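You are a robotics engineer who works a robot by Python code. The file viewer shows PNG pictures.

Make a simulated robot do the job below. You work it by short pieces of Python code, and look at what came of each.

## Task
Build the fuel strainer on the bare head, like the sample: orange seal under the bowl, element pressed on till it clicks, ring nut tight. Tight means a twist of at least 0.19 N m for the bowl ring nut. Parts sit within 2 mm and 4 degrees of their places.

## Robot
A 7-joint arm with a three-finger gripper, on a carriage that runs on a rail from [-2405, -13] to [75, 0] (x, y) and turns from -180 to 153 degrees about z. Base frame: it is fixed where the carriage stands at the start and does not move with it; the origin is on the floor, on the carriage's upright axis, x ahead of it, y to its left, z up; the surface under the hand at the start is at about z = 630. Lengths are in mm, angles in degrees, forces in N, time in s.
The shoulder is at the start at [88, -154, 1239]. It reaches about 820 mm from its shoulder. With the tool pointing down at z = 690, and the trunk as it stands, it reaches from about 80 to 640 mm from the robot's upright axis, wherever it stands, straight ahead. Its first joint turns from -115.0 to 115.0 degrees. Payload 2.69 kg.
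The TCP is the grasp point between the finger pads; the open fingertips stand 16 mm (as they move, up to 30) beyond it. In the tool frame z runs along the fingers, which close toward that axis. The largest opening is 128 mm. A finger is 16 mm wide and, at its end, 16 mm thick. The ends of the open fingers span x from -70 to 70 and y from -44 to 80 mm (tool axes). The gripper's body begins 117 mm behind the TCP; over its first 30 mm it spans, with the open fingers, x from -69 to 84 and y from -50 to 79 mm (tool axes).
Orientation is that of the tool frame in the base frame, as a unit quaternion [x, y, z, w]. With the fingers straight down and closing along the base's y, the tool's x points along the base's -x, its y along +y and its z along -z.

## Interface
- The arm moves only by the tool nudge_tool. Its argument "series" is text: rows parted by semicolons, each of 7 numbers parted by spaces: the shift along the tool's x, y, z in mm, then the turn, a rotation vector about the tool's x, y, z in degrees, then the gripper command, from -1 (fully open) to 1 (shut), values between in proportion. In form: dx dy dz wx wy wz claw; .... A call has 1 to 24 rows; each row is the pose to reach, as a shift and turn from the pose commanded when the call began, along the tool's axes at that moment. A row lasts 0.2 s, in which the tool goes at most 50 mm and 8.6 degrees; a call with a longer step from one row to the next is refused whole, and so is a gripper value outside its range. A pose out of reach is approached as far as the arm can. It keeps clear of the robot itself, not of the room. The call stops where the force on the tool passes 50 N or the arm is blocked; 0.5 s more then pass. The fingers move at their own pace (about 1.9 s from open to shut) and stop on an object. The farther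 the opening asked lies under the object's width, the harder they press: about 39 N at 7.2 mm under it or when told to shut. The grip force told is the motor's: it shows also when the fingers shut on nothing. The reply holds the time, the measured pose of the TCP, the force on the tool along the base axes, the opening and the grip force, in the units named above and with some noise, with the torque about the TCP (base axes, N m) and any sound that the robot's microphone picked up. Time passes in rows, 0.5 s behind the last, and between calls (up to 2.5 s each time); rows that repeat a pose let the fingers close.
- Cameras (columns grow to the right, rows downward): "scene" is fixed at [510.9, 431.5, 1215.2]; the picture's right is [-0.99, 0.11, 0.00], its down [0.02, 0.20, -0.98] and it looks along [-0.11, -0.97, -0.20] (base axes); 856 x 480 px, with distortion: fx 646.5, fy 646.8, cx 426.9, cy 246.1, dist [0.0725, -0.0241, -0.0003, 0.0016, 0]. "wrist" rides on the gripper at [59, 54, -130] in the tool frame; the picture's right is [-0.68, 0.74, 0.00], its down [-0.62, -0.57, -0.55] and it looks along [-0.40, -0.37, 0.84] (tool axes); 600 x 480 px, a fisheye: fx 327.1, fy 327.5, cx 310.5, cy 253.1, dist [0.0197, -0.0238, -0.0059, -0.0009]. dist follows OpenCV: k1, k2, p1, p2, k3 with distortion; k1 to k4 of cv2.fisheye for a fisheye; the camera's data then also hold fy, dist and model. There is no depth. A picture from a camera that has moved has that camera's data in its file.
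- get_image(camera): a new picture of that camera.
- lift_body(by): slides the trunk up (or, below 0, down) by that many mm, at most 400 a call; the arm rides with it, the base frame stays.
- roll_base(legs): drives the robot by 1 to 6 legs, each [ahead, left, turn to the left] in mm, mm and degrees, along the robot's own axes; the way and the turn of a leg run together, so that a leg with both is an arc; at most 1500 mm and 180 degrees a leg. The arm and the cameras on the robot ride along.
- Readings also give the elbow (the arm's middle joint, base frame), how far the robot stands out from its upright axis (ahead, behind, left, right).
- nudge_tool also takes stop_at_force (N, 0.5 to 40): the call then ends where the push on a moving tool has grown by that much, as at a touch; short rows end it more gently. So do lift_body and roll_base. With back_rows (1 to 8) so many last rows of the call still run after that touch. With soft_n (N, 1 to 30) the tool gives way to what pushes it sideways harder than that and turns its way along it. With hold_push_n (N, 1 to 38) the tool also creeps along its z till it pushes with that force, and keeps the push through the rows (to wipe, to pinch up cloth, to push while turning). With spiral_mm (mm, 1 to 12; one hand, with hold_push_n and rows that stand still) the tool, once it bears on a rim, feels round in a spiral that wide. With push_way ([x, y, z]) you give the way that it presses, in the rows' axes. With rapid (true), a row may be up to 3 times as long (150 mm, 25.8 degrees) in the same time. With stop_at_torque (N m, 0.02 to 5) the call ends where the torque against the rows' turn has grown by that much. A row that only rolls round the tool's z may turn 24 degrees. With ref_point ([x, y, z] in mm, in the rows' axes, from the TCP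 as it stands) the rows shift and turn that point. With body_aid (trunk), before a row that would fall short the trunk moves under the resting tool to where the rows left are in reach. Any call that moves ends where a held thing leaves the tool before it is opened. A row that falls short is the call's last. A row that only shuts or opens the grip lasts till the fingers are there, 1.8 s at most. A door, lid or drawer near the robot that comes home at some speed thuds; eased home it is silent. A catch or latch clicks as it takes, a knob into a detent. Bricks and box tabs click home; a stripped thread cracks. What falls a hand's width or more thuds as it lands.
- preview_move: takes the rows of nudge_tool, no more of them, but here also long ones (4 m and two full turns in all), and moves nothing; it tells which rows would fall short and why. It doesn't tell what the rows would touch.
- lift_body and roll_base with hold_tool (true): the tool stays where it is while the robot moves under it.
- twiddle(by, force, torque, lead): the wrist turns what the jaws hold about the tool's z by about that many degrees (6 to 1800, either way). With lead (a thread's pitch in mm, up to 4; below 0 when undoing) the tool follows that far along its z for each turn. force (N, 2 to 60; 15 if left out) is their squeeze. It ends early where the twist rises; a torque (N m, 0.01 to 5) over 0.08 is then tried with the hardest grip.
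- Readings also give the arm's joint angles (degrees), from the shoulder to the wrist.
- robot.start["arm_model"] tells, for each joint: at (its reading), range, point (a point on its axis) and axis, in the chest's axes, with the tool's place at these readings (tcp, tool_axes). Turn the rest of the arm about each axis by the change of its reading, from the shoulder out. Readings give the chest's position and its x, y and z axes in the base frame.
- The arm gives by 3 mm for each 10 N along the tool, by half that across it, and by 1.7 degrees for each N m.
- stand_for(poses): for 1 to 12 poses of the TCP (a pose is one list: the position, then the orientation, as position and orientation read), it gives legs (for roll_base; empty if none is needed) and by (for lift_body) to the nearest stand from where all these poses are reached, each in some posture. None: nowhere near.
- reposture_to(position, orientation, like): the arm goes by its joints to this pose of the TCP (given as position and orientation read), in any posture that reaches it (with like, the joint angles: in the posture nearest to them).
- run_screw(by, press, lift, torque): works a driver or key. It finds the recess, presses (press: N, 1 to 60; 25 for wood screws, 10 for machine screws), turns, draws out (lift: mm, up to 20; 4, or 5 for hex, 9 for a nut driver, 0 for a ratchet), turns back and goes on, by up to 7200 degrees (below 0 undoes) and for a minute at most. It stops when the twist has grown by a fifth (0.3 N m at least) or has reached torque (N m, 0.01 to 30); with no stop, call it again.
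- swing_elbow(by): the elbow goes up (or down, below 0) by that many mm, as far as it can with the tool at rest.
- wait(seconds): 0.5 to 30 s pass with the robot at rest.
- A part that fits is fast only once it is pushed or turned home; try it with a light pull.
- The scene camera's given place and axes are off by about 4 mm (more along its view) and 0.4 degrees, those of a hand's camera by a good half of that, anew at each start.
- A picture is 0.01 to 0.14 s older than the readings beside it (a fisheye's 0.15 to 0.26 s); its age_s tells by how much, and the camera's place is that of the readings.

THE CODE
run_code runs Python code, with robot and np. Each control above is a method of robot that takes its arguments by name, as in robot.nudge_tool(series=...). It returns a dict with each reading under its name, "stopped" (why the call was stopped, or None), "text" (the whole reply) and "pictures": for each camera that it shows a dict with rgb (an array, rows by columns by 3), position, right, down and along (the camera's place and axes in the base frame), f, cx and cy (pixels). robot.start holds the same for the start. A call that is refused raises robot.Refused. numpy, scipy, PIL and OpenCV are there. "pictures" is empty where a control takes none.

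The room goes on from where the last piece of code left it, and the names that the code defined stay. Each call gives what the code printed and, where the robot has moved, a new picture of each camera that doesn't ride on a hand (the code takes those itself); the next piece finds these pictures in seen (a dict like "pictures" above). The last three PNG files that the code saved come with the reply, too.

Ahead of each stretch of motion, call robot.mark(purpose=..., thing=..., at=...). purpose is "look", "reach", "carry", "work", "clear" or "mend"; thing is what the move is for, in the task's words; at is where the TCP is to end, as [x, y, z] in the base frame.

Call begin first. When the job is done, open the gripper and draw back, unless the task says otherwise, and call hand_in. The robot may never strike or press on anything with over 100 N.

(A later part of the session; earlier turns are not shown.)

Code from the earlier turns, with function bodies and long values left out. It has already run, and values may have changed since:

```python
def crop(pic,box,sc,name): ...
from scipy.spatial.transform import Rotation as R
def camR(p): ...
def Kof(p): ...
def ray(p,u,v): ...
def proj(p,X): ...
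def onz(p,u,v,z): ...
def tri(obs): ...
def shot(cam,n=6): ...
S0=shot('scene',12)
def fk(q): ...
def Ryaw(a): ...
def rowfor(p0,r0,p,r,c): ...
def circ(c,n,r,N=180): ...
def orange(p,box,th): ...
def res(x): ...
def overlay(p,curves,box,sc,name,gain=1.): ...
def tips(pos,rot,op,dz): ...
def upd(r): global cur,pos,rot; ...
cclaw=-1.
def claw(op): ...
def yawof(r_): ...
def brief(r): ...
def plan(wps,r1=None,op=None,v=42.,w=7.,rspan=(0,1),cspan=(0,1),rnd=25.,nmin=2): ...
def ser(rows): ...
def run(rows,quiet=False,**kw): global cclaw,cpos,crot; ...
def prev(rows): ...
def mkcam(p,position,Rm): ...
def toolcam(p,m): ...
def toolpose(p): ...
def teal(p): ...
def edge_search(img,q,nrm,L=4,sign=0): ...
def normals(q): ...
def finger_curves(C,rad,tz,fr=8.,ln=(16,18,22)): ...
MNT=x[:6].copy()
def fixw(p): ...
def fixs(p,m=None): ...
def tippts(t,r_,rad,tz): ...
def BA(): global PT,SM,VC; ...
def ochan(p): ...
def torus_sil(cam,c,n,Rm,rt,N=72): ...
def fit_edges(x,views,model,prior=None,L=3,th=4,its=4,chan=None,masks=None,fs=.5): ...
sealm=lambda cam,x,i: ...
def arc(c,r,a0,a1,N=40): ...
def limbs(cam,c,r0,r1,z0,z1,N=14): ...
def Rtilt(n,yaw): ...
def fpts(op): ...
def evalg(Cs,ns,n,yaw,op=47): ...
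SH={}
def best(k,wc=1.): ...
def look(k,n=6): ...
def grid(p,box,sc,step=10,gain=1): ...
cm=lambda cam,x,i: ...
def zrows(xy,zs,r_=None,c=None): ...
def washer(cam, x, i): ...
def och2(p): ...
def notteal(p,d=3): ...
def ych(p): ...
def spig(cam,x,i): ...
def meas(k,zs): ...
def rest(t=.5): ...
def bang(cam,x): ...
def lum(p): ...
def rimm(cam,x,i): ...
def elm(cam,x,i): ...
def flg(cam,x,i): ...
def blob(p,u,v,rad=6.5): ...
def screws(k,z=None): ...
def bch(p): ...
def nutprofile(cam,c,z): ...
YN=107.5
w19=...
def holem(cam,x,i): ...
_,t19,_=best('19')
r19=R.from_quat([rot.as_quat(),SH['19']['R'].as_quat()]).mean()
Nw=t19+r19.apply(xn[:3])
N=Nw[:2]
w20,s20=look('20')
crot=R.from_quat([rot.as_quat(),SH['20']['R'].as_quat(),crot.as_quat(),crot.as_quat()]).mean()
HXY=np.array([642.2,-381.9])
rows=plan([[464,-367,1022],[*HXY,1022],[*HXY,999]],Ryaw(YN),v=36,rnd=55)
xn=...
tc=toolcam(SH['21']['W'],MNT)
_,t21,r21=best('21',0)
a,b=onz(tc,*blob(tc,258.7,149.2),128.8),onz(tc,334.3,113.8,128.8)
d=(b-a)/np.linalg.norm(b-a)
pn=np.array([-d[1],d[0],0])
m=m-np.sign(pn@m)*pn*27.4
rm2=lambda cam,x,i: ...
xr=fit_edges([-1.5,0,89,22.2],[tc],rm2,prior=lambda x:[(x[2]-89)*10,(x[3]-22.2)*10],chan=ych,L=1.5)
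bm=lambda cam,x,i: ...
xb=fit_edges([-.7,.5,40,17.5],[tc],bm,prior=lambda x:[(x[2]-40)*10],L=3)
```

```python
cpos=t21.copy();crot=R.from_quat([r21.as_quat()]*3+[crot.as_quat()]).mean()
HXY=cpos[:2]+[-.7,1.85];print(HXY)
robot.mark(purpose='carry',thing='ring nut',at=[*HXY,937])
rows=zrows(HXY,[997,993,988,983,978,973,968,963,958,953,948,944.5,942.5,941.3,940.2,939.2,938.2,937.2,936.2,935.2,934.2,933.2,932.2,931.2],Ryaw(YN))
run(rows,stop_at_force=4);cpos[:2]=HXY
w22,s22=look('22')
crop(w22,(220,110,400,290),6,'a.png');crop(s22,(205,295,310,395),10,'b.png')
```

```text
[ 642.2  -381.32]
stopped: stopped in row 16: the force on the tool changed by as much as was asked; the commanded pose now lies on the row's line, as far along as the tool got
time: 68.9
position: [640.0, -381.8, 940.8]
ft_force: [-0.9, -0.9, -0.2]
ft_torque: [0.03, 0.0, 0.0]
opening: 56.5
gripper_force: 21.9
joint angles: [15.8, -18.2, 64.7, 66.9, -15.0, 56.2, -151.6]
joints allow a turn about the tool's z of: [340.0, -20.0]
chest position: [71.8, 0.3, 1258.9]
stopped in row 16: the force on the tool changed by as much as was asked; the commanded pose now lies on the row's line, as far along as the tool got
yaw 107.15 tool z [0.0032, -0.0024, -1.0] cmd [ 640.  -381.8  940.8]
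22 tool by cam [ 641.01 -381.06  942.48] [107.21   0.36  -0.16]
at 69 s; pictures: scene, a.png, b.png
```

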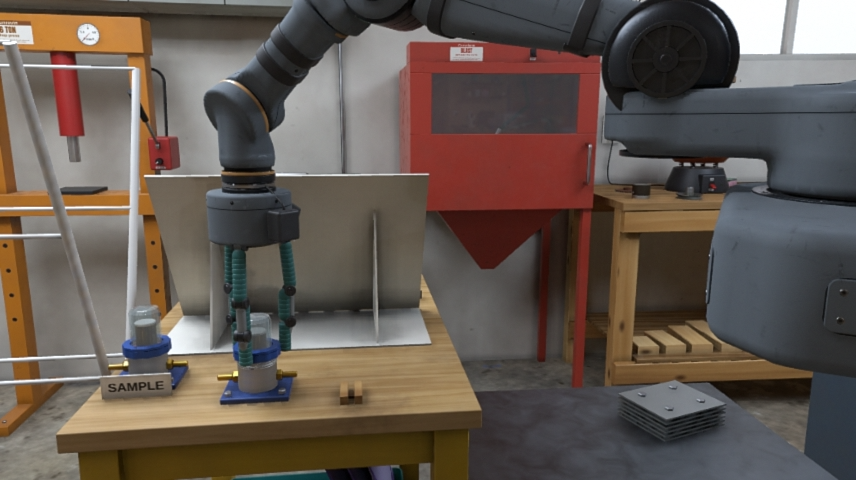

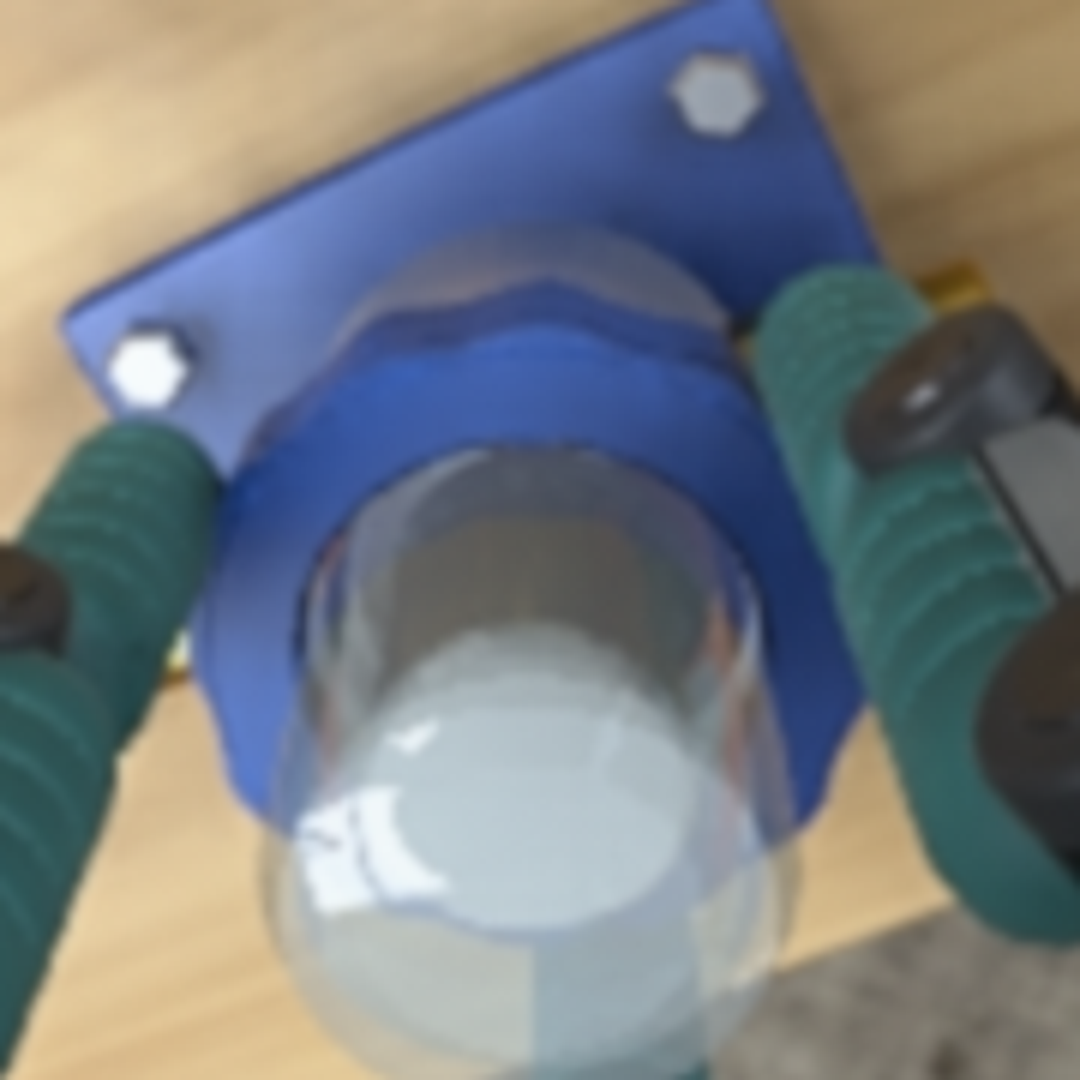

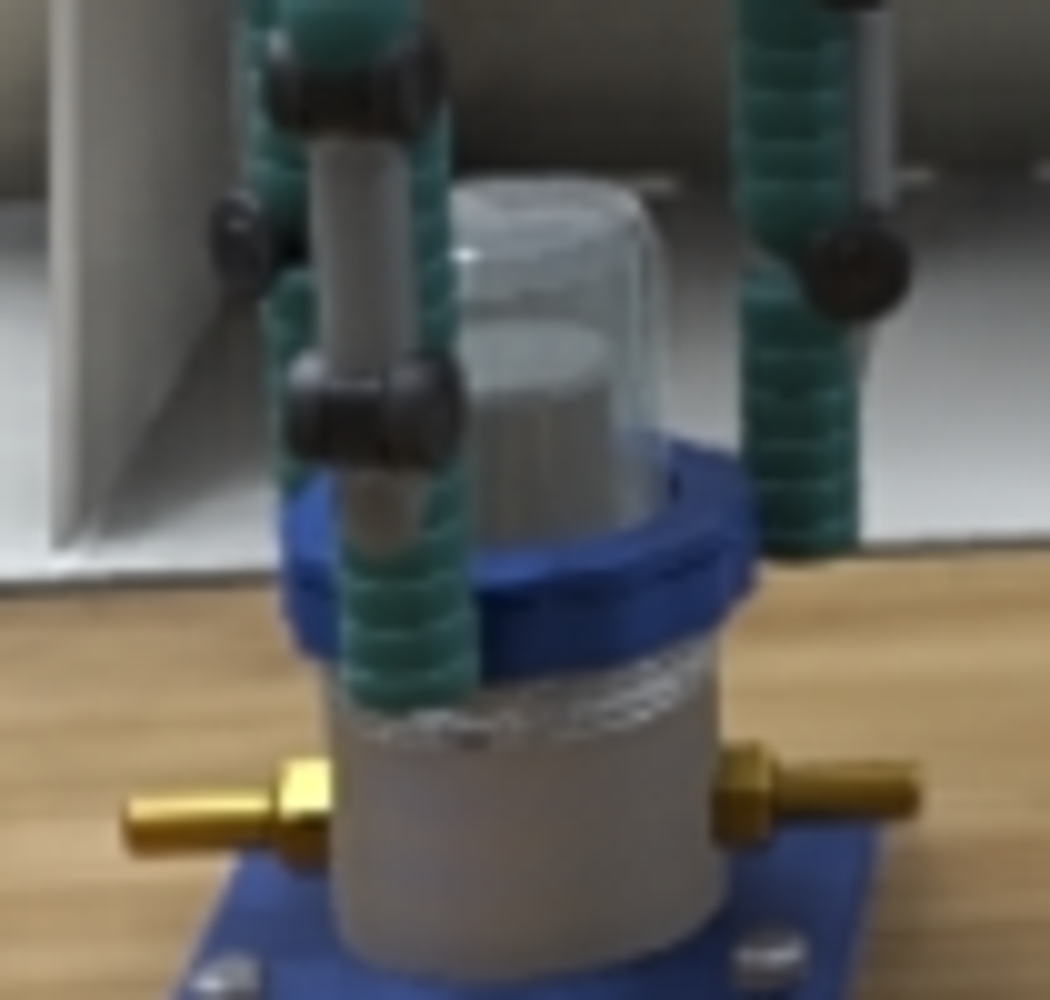

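```python
tc=toolcam(SH['22']['W'],MNT);_,t22,r22=best('22',0);print(t22,r22.apply([0,0,1000]))
a,b=onz(tc,*blob(tc,244.2,171.3,7.5),71.6),onz(tc,220+717/6-.5,110+97/6-.5,71.6);d=(b-a)/np.linalg.norm(b-a);pn=np.array([-d[1],d[0],0]);m=(a+b)/2;m=m-np.sign(pn@m)*pn*27.4
print('screws',m,np.linalg.norm(b-a),t22+r22.apply(m))
em=lambda cam,x,i:[arc(x[:3],x[3],bang(cam,x)+80,bang(cam,x)+215,40)]
xe=fit_edges([0,0,-1.8,12.5],[tc],em,prior=lambda x:[(x[2]+1.8)*10,(x[3]-12.4)*10],L=3,th=1.5);print(t22+r22.apply(xe[:3]))
bsm=lambda cam,x,i:[arc(x[:3],x[3],bang(cam,x)-50,bang(cam,x)+50,40)]
xs_=fit_edges([0,0,75.6,24],[tc],bsm,prior=lambda x:[(x[2]-75.6)*10,(x[3]-24)*10],L=4,chan=bch,th=2)
for k,z in(('14',81.2),('18',92.4),('9',85.2)): fit_edges([0,0,z,24],[toolcam(SH[k]['W'],MNT)],bsm,prior=lambda x:[(x[2]-z)*10,(x[3]-24)*10],L=4,th=1.5)
xn=fit_edges([0.3,0.3,17.8,19.5],[tc],lambda cam,x,i:[arc(x[:3],x[3],-45,135,40)],prior=lambda x:[(x[2]-17.8)*10,(x[3]-19.5)*10],chan=bch,L=3)
overlay(tc,em(tc,xe,0)+bsm(tc,xs_,0),(250,135,370,280),7,'a.png');
```

```text
[ 640.5  -381.43  941.64] [   3.88   -3.76 -999.99]
screws [-1.2  -0.91 71.6 ] 67.6137829495404 [ 641.3  -380.28  870.04]
fit [-0.788, -0.493, -1.802, 12.417] rms 0.31 42
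[ 640.74 -380.52  943.44]
fit [-0.811, 0.07, 75.599, 24.01] rms 0.27 42
fit [-0.117, 0.088, 81.199, 24.006] rms 0.38 42
fit [0.341, 0.908, 92.4, 24.003] rms 0.38 42
fit [0.049, 0.382, 85.199, 24.009] rms 0.49 42
fit [0.113, 0.336, 17.793, 20.0] rms 0.87 42
at 69 s; pictures: a.png
```

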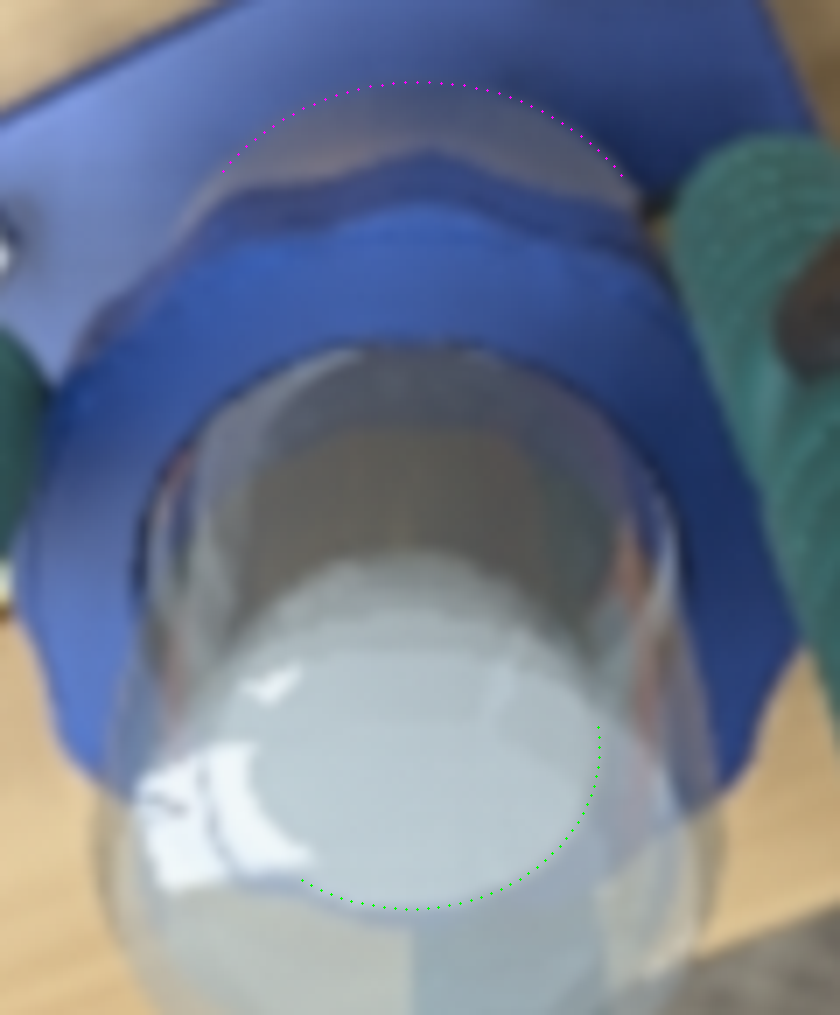

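```python
cpos=np.array([641.0,-381.5,941.7]);crot=R.from_quat([r22.as_quat(),crot.as_quat()]).mean()
HXY=cpos[:2]+[.15,.85]
robot.mark(purpose='carry',thing='ring nut',at=[*HXY,937])
rows=zrows(HXY,[942,942,941.2,940.3,939.4,938.5,937.6,936.7,935.8,934.9,934,933.1,932.2],Ryaw(YN))
run(rows,stop_at_force=4);cpos[:2]=HXY
w23,s23=look('23')
def headoff(k):
    tc=toolcam(SH[k]['W'],MNT);_,t,r_=best(k,0);z=t[2];print(t,r_.apply([0,0,1000]))
    fit_edges([0,0,z-943.4,12.5],[tc],em,prior=lambda x:[(x[2]-z+943.4)*10,(x[3]-12.4)*10],L=3,th=1.5)
    fit_edges([0,0,z-866,24],[tc],bsm,prior=lambda x:[(x[2]-z+866)*10,(x[3]-24)*10],L=3,chan=bch,th=2)
headoff('23')
crop(w23,(220,110,400,290),6,'a.png');crop(s23,(205,295,310,395),10,'b.png')
```

```text
stopped: stopped in row 8: the force on the tool changed by as much as was asked; the commanded pose now lies on the row's line, as far along as the tool got
time: 71.0
position: [641.8, -381.4, 940.3]
ft_force: [0.0, -2.4, 0.3]
ft_torque: [-0.06, -0.05, 0.02]
opening: 56.4
gripper_force: 21.7
joint angles: [15.7, -18.0, 65.1, 66.5, -15.1, 56.3, -151.6]
joints allow a turn about the tool's z of: [340.0, -20.0]
chest position: [71.9, -0.5, 1257.0]
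stopped in row 8: the force on the tool changed by as much as was asked; the commanded pose now lies on the row's line, as far along as the tool got
yaw 107.15 tool z [0.0016, -0.0012, -1.0] cmd [ 641.8 -381.4  940.3]
23 tool by cam [ 641.67 -381.04  940.22] [107.14   0.17  -0.11]
[ 641.74 -381.22  940.26] [    2.16    -1.77 -1000.  ]
fit [0.585, -0.448, -3.135, 12.36] rms 0.29 42
fit [0.061, 0.008, 74.26, 24.013] rms 0.27 42
at 71 s; pictures: scene, a.png, b.png
```

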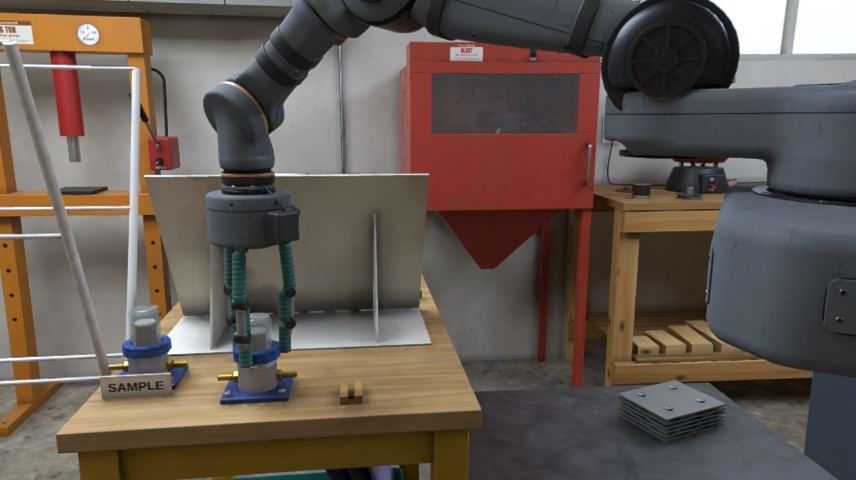

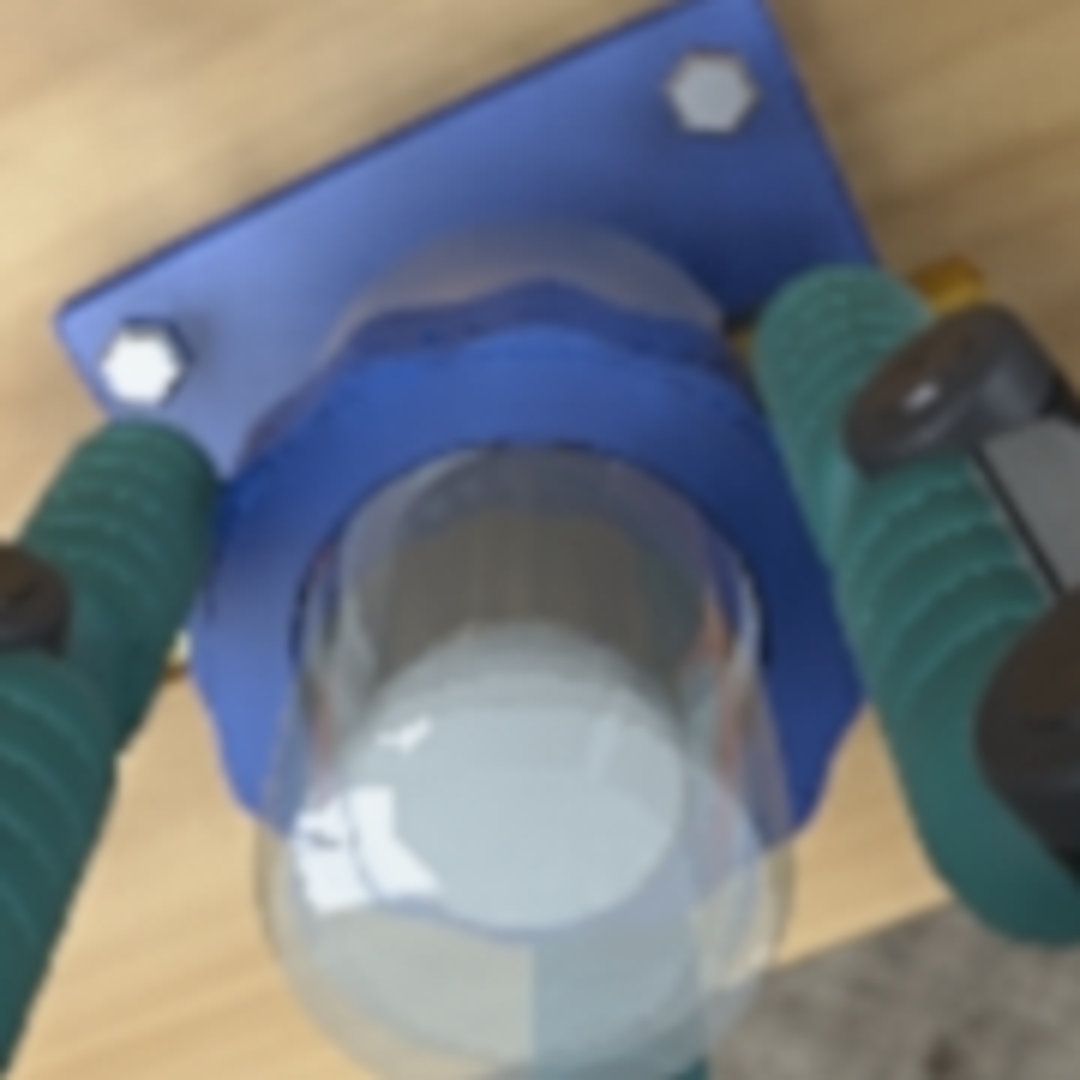

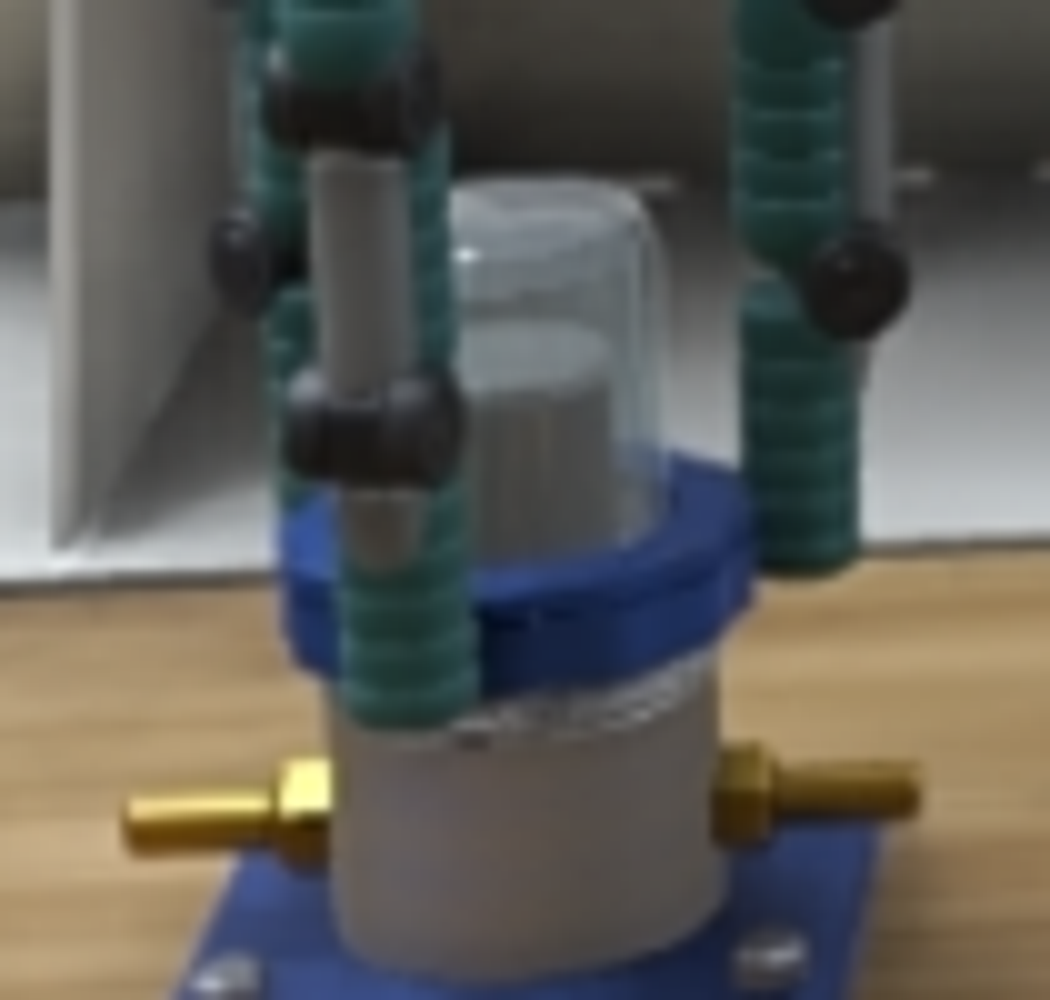

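```python
TOT=0.
def turn(angs,sh=(0,0,0),dzs=None,c=None,**kw):
    global cpos,crot,cclaw
    c=cclaw if c is None else c;d=crot.inv().apply(sh);y0=cur['joint angles'][6];ya=yawof(rot)[0]
    S_='; '.join('%.3f %.3f %.3f 0 0 %.3f %.3f'%(d[0],d[1],d[2]+(0 if dzs is None else dzs[i]),a,c) for i,a in enumerate(angs))
    t=robot.preview_move(series=S_)['text']
    if not t.startswith('every row'): print(t);return None
    r=robot.nudge_tool(series=S_,**kw);upd(r);cclaw=c
    went=(ya-yawof(rot)[0]);went+=360*round((cur['joint angles'][6]-y0-went)/360)
    crot=crot*R.from_euler('z',went if r['stopped'] else angs[-1],degrees=True);cpos=pos.copy();brief(r);print('turned',went);return went
robot.mark(purpose='work',thing='ring nut',at=[641.8,-381.6,937])
angs=np.cumsum([4,8,12]+[15]*17+[12,6,3]);print(angs[-1])
w=turn(angs,sh=(0,-.35,0),hold_push_n=5,stop_at_torque=.15)
if w is not None:
    TOT+=w;w24,s24=look('24')
    crop(w24,(220,110,400,290),6,'a.png');crop(s24,(205,295,310,395),10,'b.png')
```

```text
300
stopped: None
time: 76.0
position: [642.3, -381.2, 936.4]
ft_force: [1.0, -3.5, 6.2]
ft_torque: [0.02, 0.0, 0.03]
opening: 56.7
gripper_force: 21.9
joint angles: [-17.0, 25.4, 67.0, 62.6, -15.4, 58.9, 136.1]
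joints allow a turn about the tool's z of: [40.0, -320.0]
chest position: [71.5, -0.1, 1257.1]
yaw 167.6 tool z [0.0044, 0.0035, -1.0] cmd [ 642.3 -381.2  936.4]
turned 299.5559784779104
24 tool by cam [ 640.45 -381.09  937.35] [167.65   0.19  -0.26]
at 76 s; pictures: scene, a.png, b.png
```

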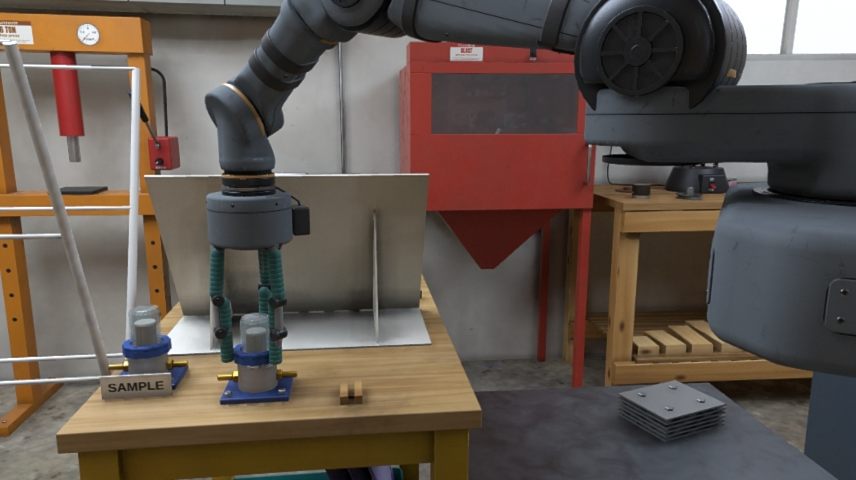

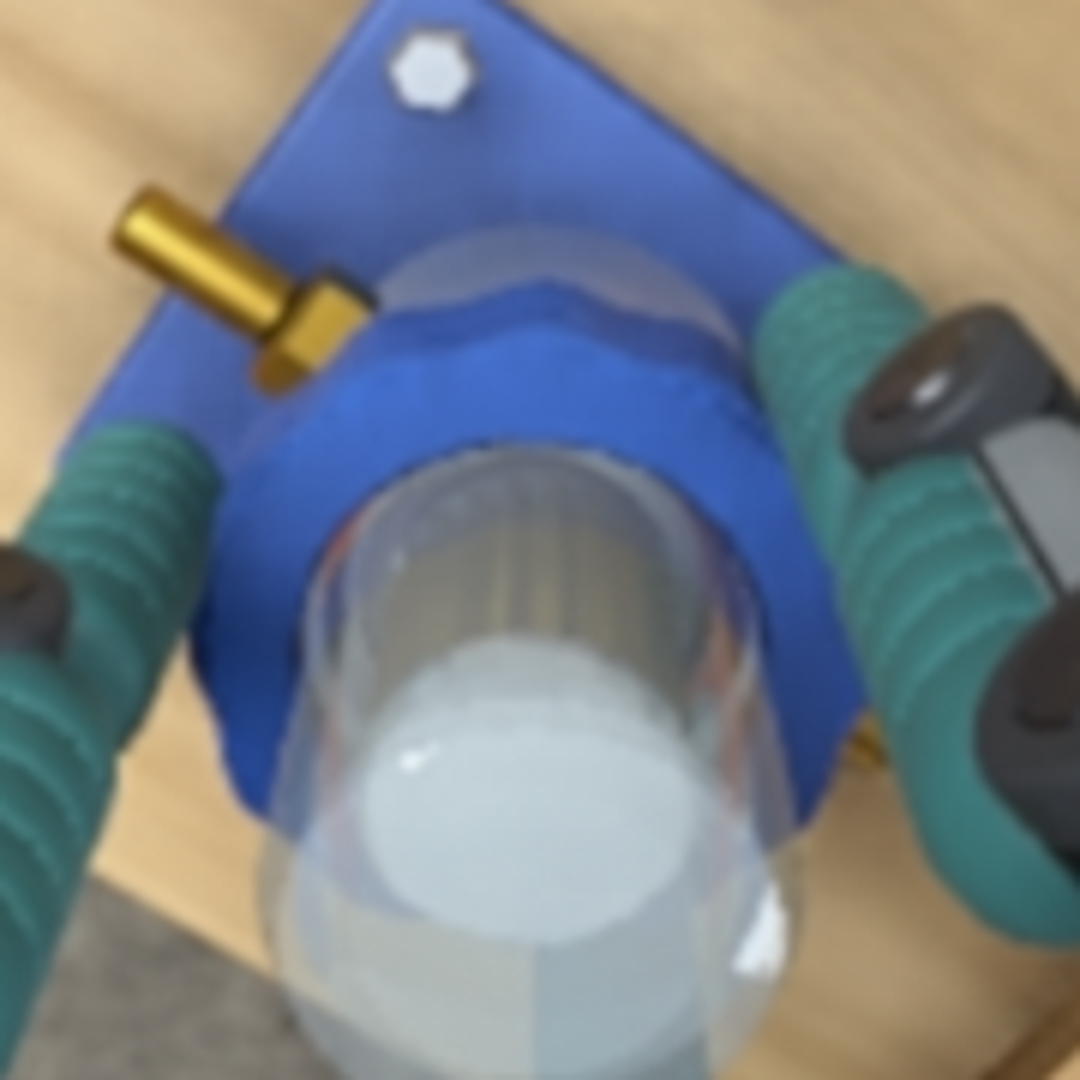

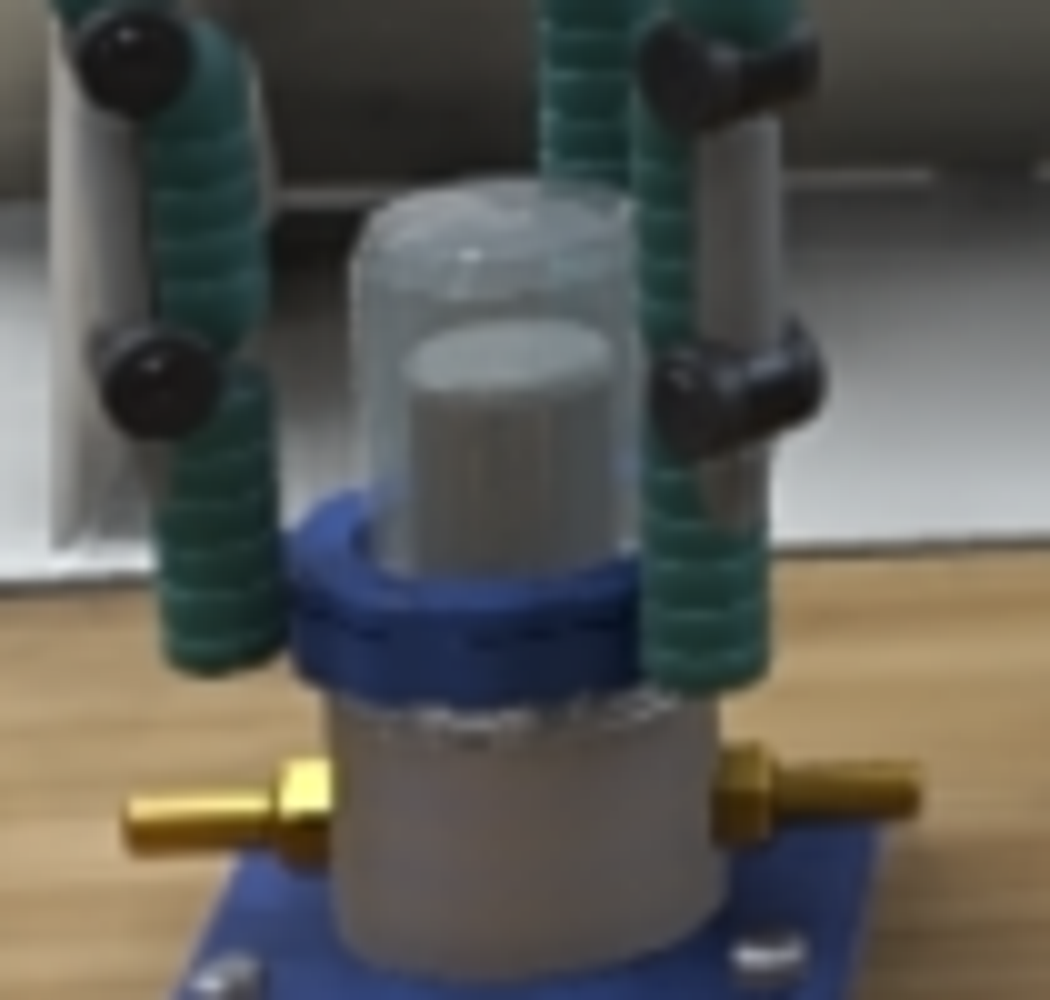

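```python
def back(total,sh):
    global cpos,crot,cclaw
    d=crot.inv().apply(sh);n=int(np.ceil((total-54)/23.9));st=[10,18]+[(total-54)/n]*n+[18,8];A=-np.cumsum(st)
    L_=[(0,cclaw),(0,claw(68))]+[(a,claw(68)) for a in A]+[(A[-1],claw(68)),(A[-1],claw(52))]
    S_='; '.join('%.3f %.3f %.3f 0 0 %.3f %.3f'%(*d,a,c) for a,c in L_)
    t=robot.preview_move(series=S_)['text']
    if not t.startswith('every row'): print(t);return None
    r=robot.nudge_tool(series=S_);upd(r);cclaw=claw(52);crot=crot*R.from_euler('z',-total,degrees=True);cpos=pos.copy();brief(r);return r
robot.mark(purpose='work',thing='ring nut',at=[641.8,-381.6,937])
r=back(300,(.15,-.5,1.2))
w25,s25=look('25')
crop(w25,(220,110,400,290),6,'a.png');crop(s25,(205,295,310,395),10,'b.png')
```

```text
stopped: None
time: 81.0
position: [641.1, -380.8, 936.5]
ft_force: [-0.5, 0.2, 0.6]
mean force: [0.35, -0.31, 0.21]
ft_torque: [-0.12, -0.02, -0.01]
opening: 56.7
gripper_force: 19.1
joint angles: [15.8, -18.1, 65.7, 65.8, -15.0, 56.4, -152.0]
joints allow a turn about the tool's z of: [340.0, -20.0]
chest position: [71.9, -0.1, 1257.1]
yaw 107.5 tool z [0.0, 0.0, -1.0] cmd [ 641.1 -380.8  936.5]
25 tool by cam [ 641.82 -380.22  936.79] [107.48   0.11  -0.21]
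at 81 s; pictures: scene, a.png, b.png
```

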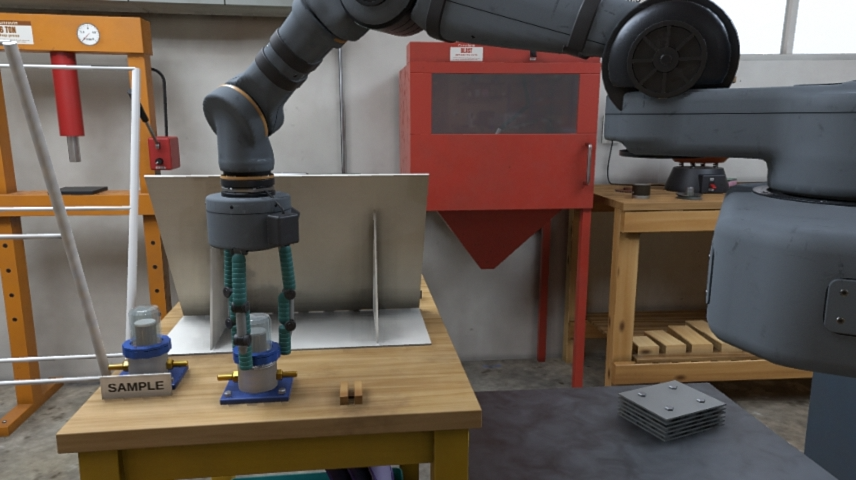

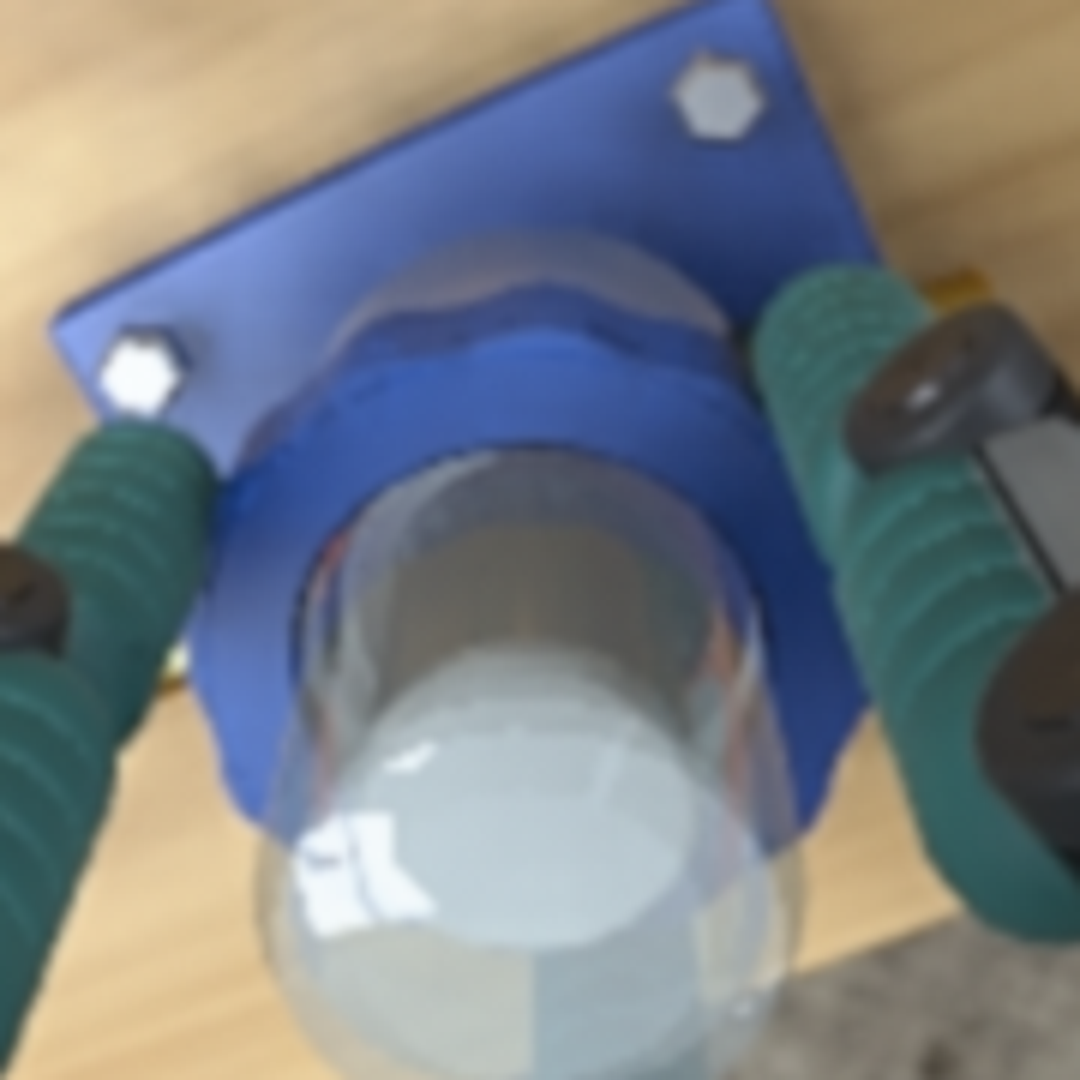

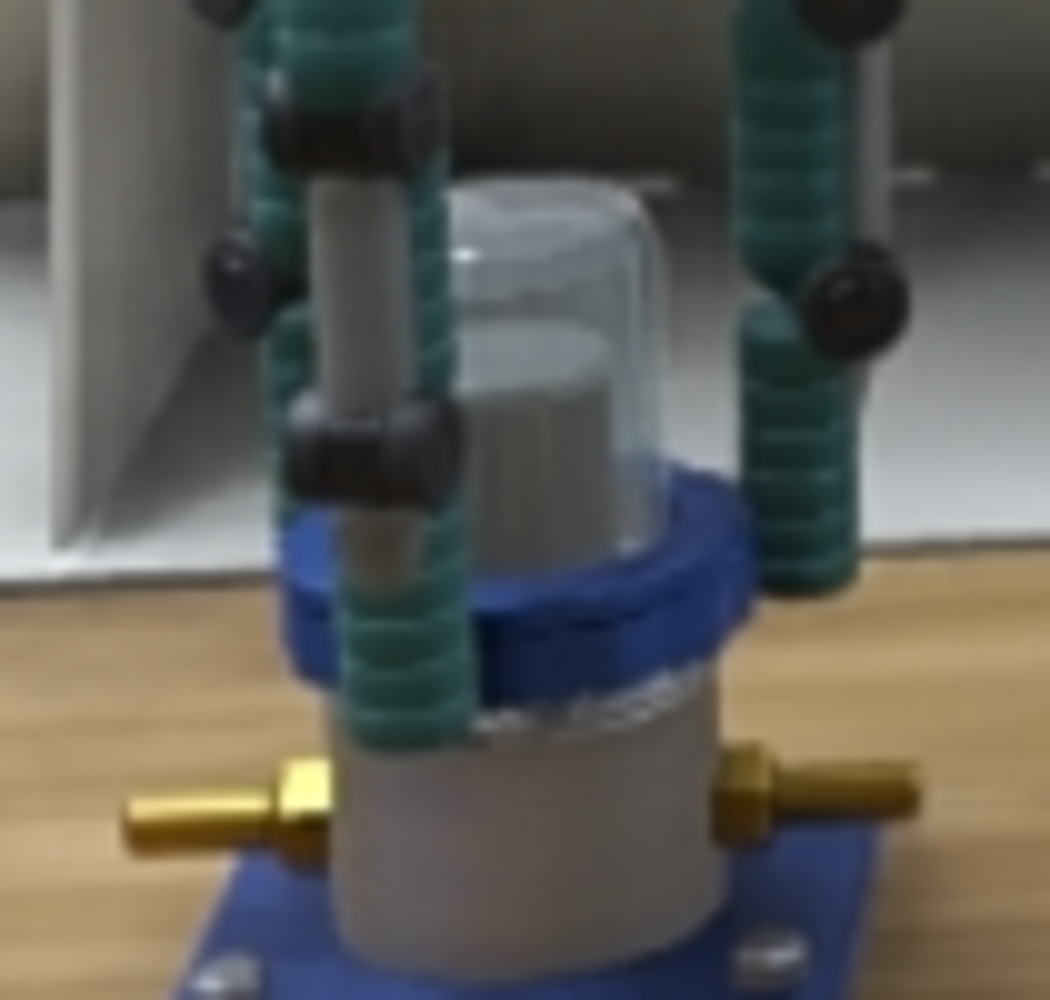

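```python
sc_=fixs(S0)
def nutz(cam,xy,z0,a0=-25,a1=35):
    b=np.degrees(np.arctan2(cam['position'][1]-xy[1],cam['position'][0]-xy[0]))
    return fit_edges([z0],[cam],lambda c,x,i:[arc([*xy,x[0]],29.3,b+a0,b+a1,30)],chan=bch,L=3)[0]
eh=(205+510/10-.5,295+356/10-.5)
o,d=ray(sc_,*eh);Eh=o+d*(-381.8-o[1])/d[1];print('element top',Eh)
Es=onz(sc_,110+279/8-.5,295+219/8-.5,Eh[2]);print('sample',Es)
o,d=ray(sc_,205+522/10-.5,295+812/10-.5);Bh=o+d*(-381.8-o[1])/d[1];Bs=onz(sc_,80+408/6-.5,290+450/6-.5,Bh[2]);print(Bh,Bs)
print('sample nut bottom',nutz(sc_,(Es[:2]+Bs[:2])/2,899))
for k in('22','23','24','25'): print(k,nutz(fixs(SH[k]['S']),Eh[:2],906,0,25))
```

```text
element top [ 641.74 -381.8   943.46]
sample [ 792.24 -434.11  943.46]
[ 643.16 -381.8   881.54] [ 794.71 -439.67  881.54]
fit [902.554] rms 0.23 30
sample nut bottom 902.5536387162106
fit [910.963] rms 0.13 30
22 910.963411860683
fit [909.101] rms 0.14 30
23 909.1014316240772
fit [907.325] rms 0.12 30
24 907.3245307257663
fit [907.378] rms 0.13 30
25 907.3777979167289
at 81 s; pictures: none, as the robot has not moved
```

```python
robot.mark(purpose='work',thing='ring nut',at=[641.8,-381.6,935])
w=turn(angs,sh=(0,-.2,0),hold_push_n=3,stop_at_torque=.12)
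if w is not None:
    TOT+=w;w26,s26=look('26');zn=nutz(s26,Eh[:2],905,0,25);print('nut bottom',zn,'total',TOT)
    crop(s26,(205,295,310,395),10,'b.png')
```

```text
stopped: None
time: 86.0
position: [642.1, -382.5, 934.9]
ft_force: [0.9, -1.0, 2.1]
ft_torque: [-0.01, -0.01, 0.07]
opening: 56.7
gripper_force: 19.2
joint angles: [-17.1, 25.5, 67.3, 62.6, -15.4, 58.4, 136.8]
joints allow a turn about the tool's z of: [40.0, -320.0]
chest position: [71.8, -0.1, 1257.1]
yaw 167.14 tool z [0.0022, 0.0018, -1.0] cmd [ 642.1 -382.5  934.9]
turned 300.3560954953077
26 tool by cam [ 640.54 -381.4   935.62] [167.28   0.26  -0.09]
fit [905.499] rms 0.07 30
nut bottom 905.4985406213759 total 599.9120739732182
at 86 s; pictures: scene, b.png
```

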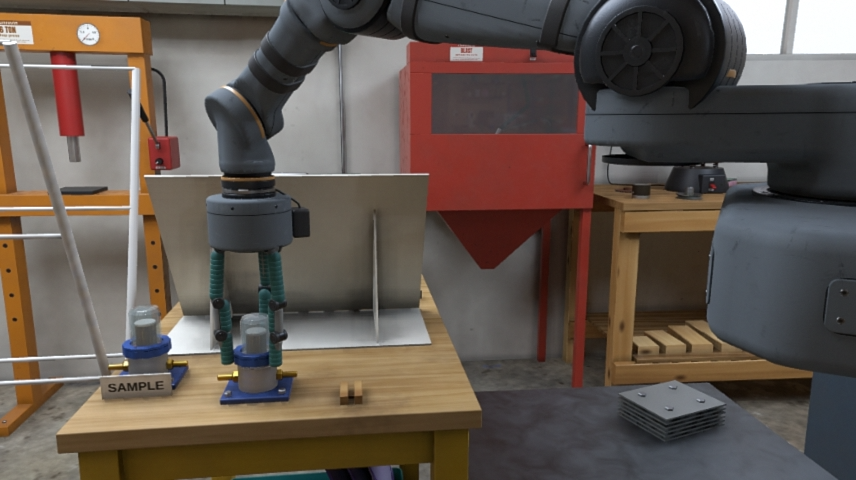

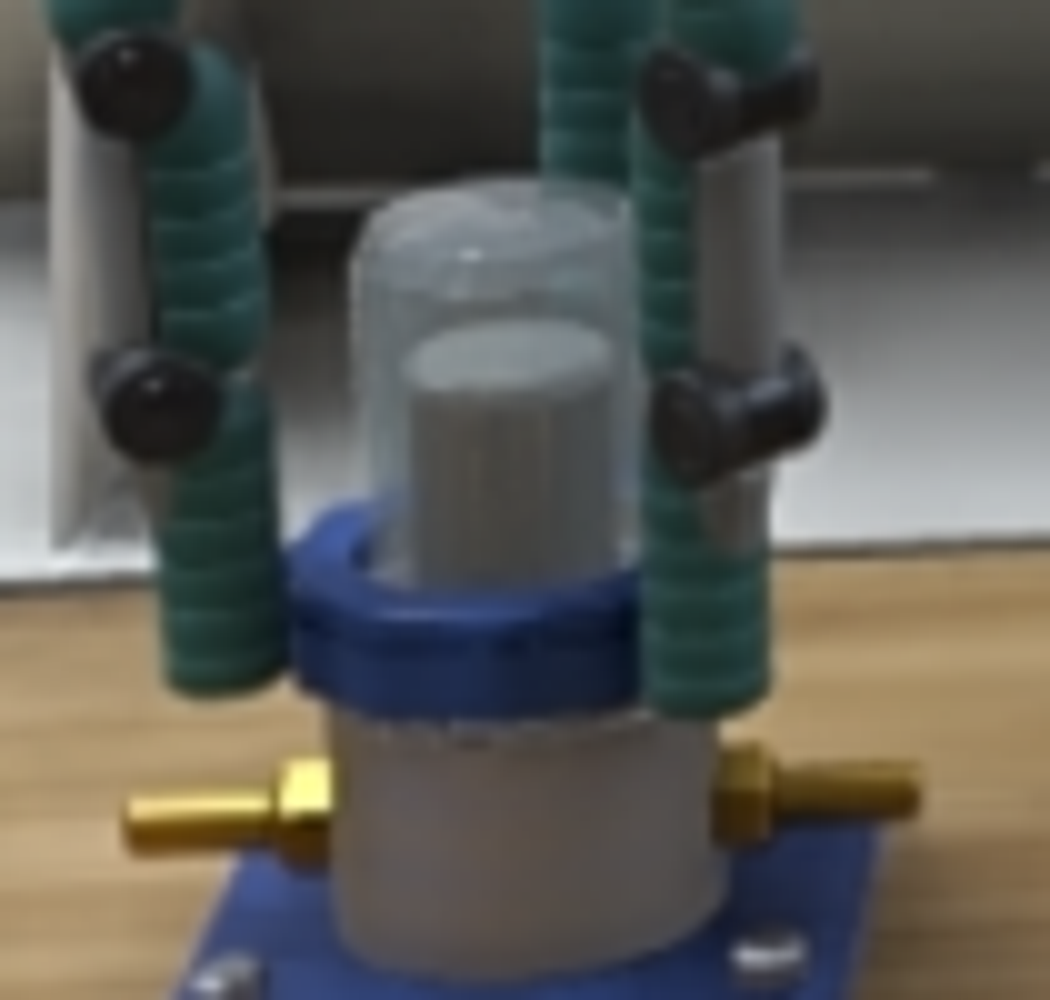

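```python
def back(total,sh,op=52):
    global cpos,crot,cclaw
    d=crot.inv().apply(sh);n=int(np.ceil((total-54)/23.9));st=[10,18]+[(total-54)/n]*n+[18,8];A=-np.cumsum(st)
    L_=[(np.zeros(3),0,claw(68))]+[(d,-4,claw(68))]+[(d,a,claw(68)) for a in A]+[(d,A[-1],claw(68)),(d,A[-1],claw(op))]
    L_[2]=(d,-14,claw(68))
    S_='; '.join('%.3f %.3f %.3f 0 0 %.3f %.3f'%(*dd,a,c) for dd,a,c in L_)
    t=robot.preview_move(series=S_)['text']
    if not t.startswith('every row'): print(t);return None
    r=robot.nudge_tool(series=S_);upd(r);cclaw=claw(op);crot=crot*R.from_euler('z',-total,degrees=True);cpos=pos.copy();brief(r);return r
robot.mark(purpose='work',thing='ring nut',at=[641.8,-381.6,933])
r=back(300,(0,-.1,1.0),53.6)
if r is not None and not r['stopped'] and r['gripper_force']>6:
    a3=np.cumsum([6,12]+[14]*14+[13,13,12,12,11,10,9,6]);print(a3[-1])
    w=turn(a3,hold_push_n=2,stop_at_torque=.12)
    if w is not None:
        TOT+=w;w27,s27=look('27');zn=nutz(s27,Eh[:2],904,0,25);print('nut bottom',zn,'total',TOT)
        crop(w27,(220,110,400,290),6,'a.png');crop(s27,(205,295,310,395),10,'b.png')
```

```text
stopped: None
time: 91.2
position: [642.2, -382.4, 935.1]
ft_force: [0.2, -0.1, 0.6]
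mean force: [0.48, -0.44, -0.08]
ft_torque: [-0.01, -0.04, 0.02]
opening: 56.7
gripper_force: 14.5
joint angles: [15.9, -18.3, 66.1, 65.4, -15.0, 56.6, -152.0]
joints allow a turn about the tool's z of: [340.0, -20.0]
chest position: [71.9, -0.2, 1257.1]
yaw 107.41 tool z [0.0028, 0.0004, -1.0] cmd [ 642.2 -382.4  935.1]
300
stopped: None
time: 96.4
position: [641.6, -381.6, 931.0]
ft_force: [0.7, -0.2, 3.8]
ft_torque: [0.02, -0.02, 0.01]
opening: 56.7
gripper_force: 15.1
joint angles: [-16.8, 25.0, 67.6, 62.4, -15.8, 58.5, 137.0]
joints allow a turn about the tool's z of: [40.0, -320.0]
chest position: [71.8, 0.0, 1257.1]
yaw 167.37 tool z [0.0018, -0.0022, -1.0] cmd [ 641.6 -381.6  931. ]
turned 300.0357048732484
27 tool by cam [ 641.59 -380.2   932.68] [167.45   0.03  -0.01]
fit [903.936] rms 0.11 30
nut bottom 903.9357256716037 total 899.9477788464666
at 96 s; pictures: scene, a.png, b.png
```

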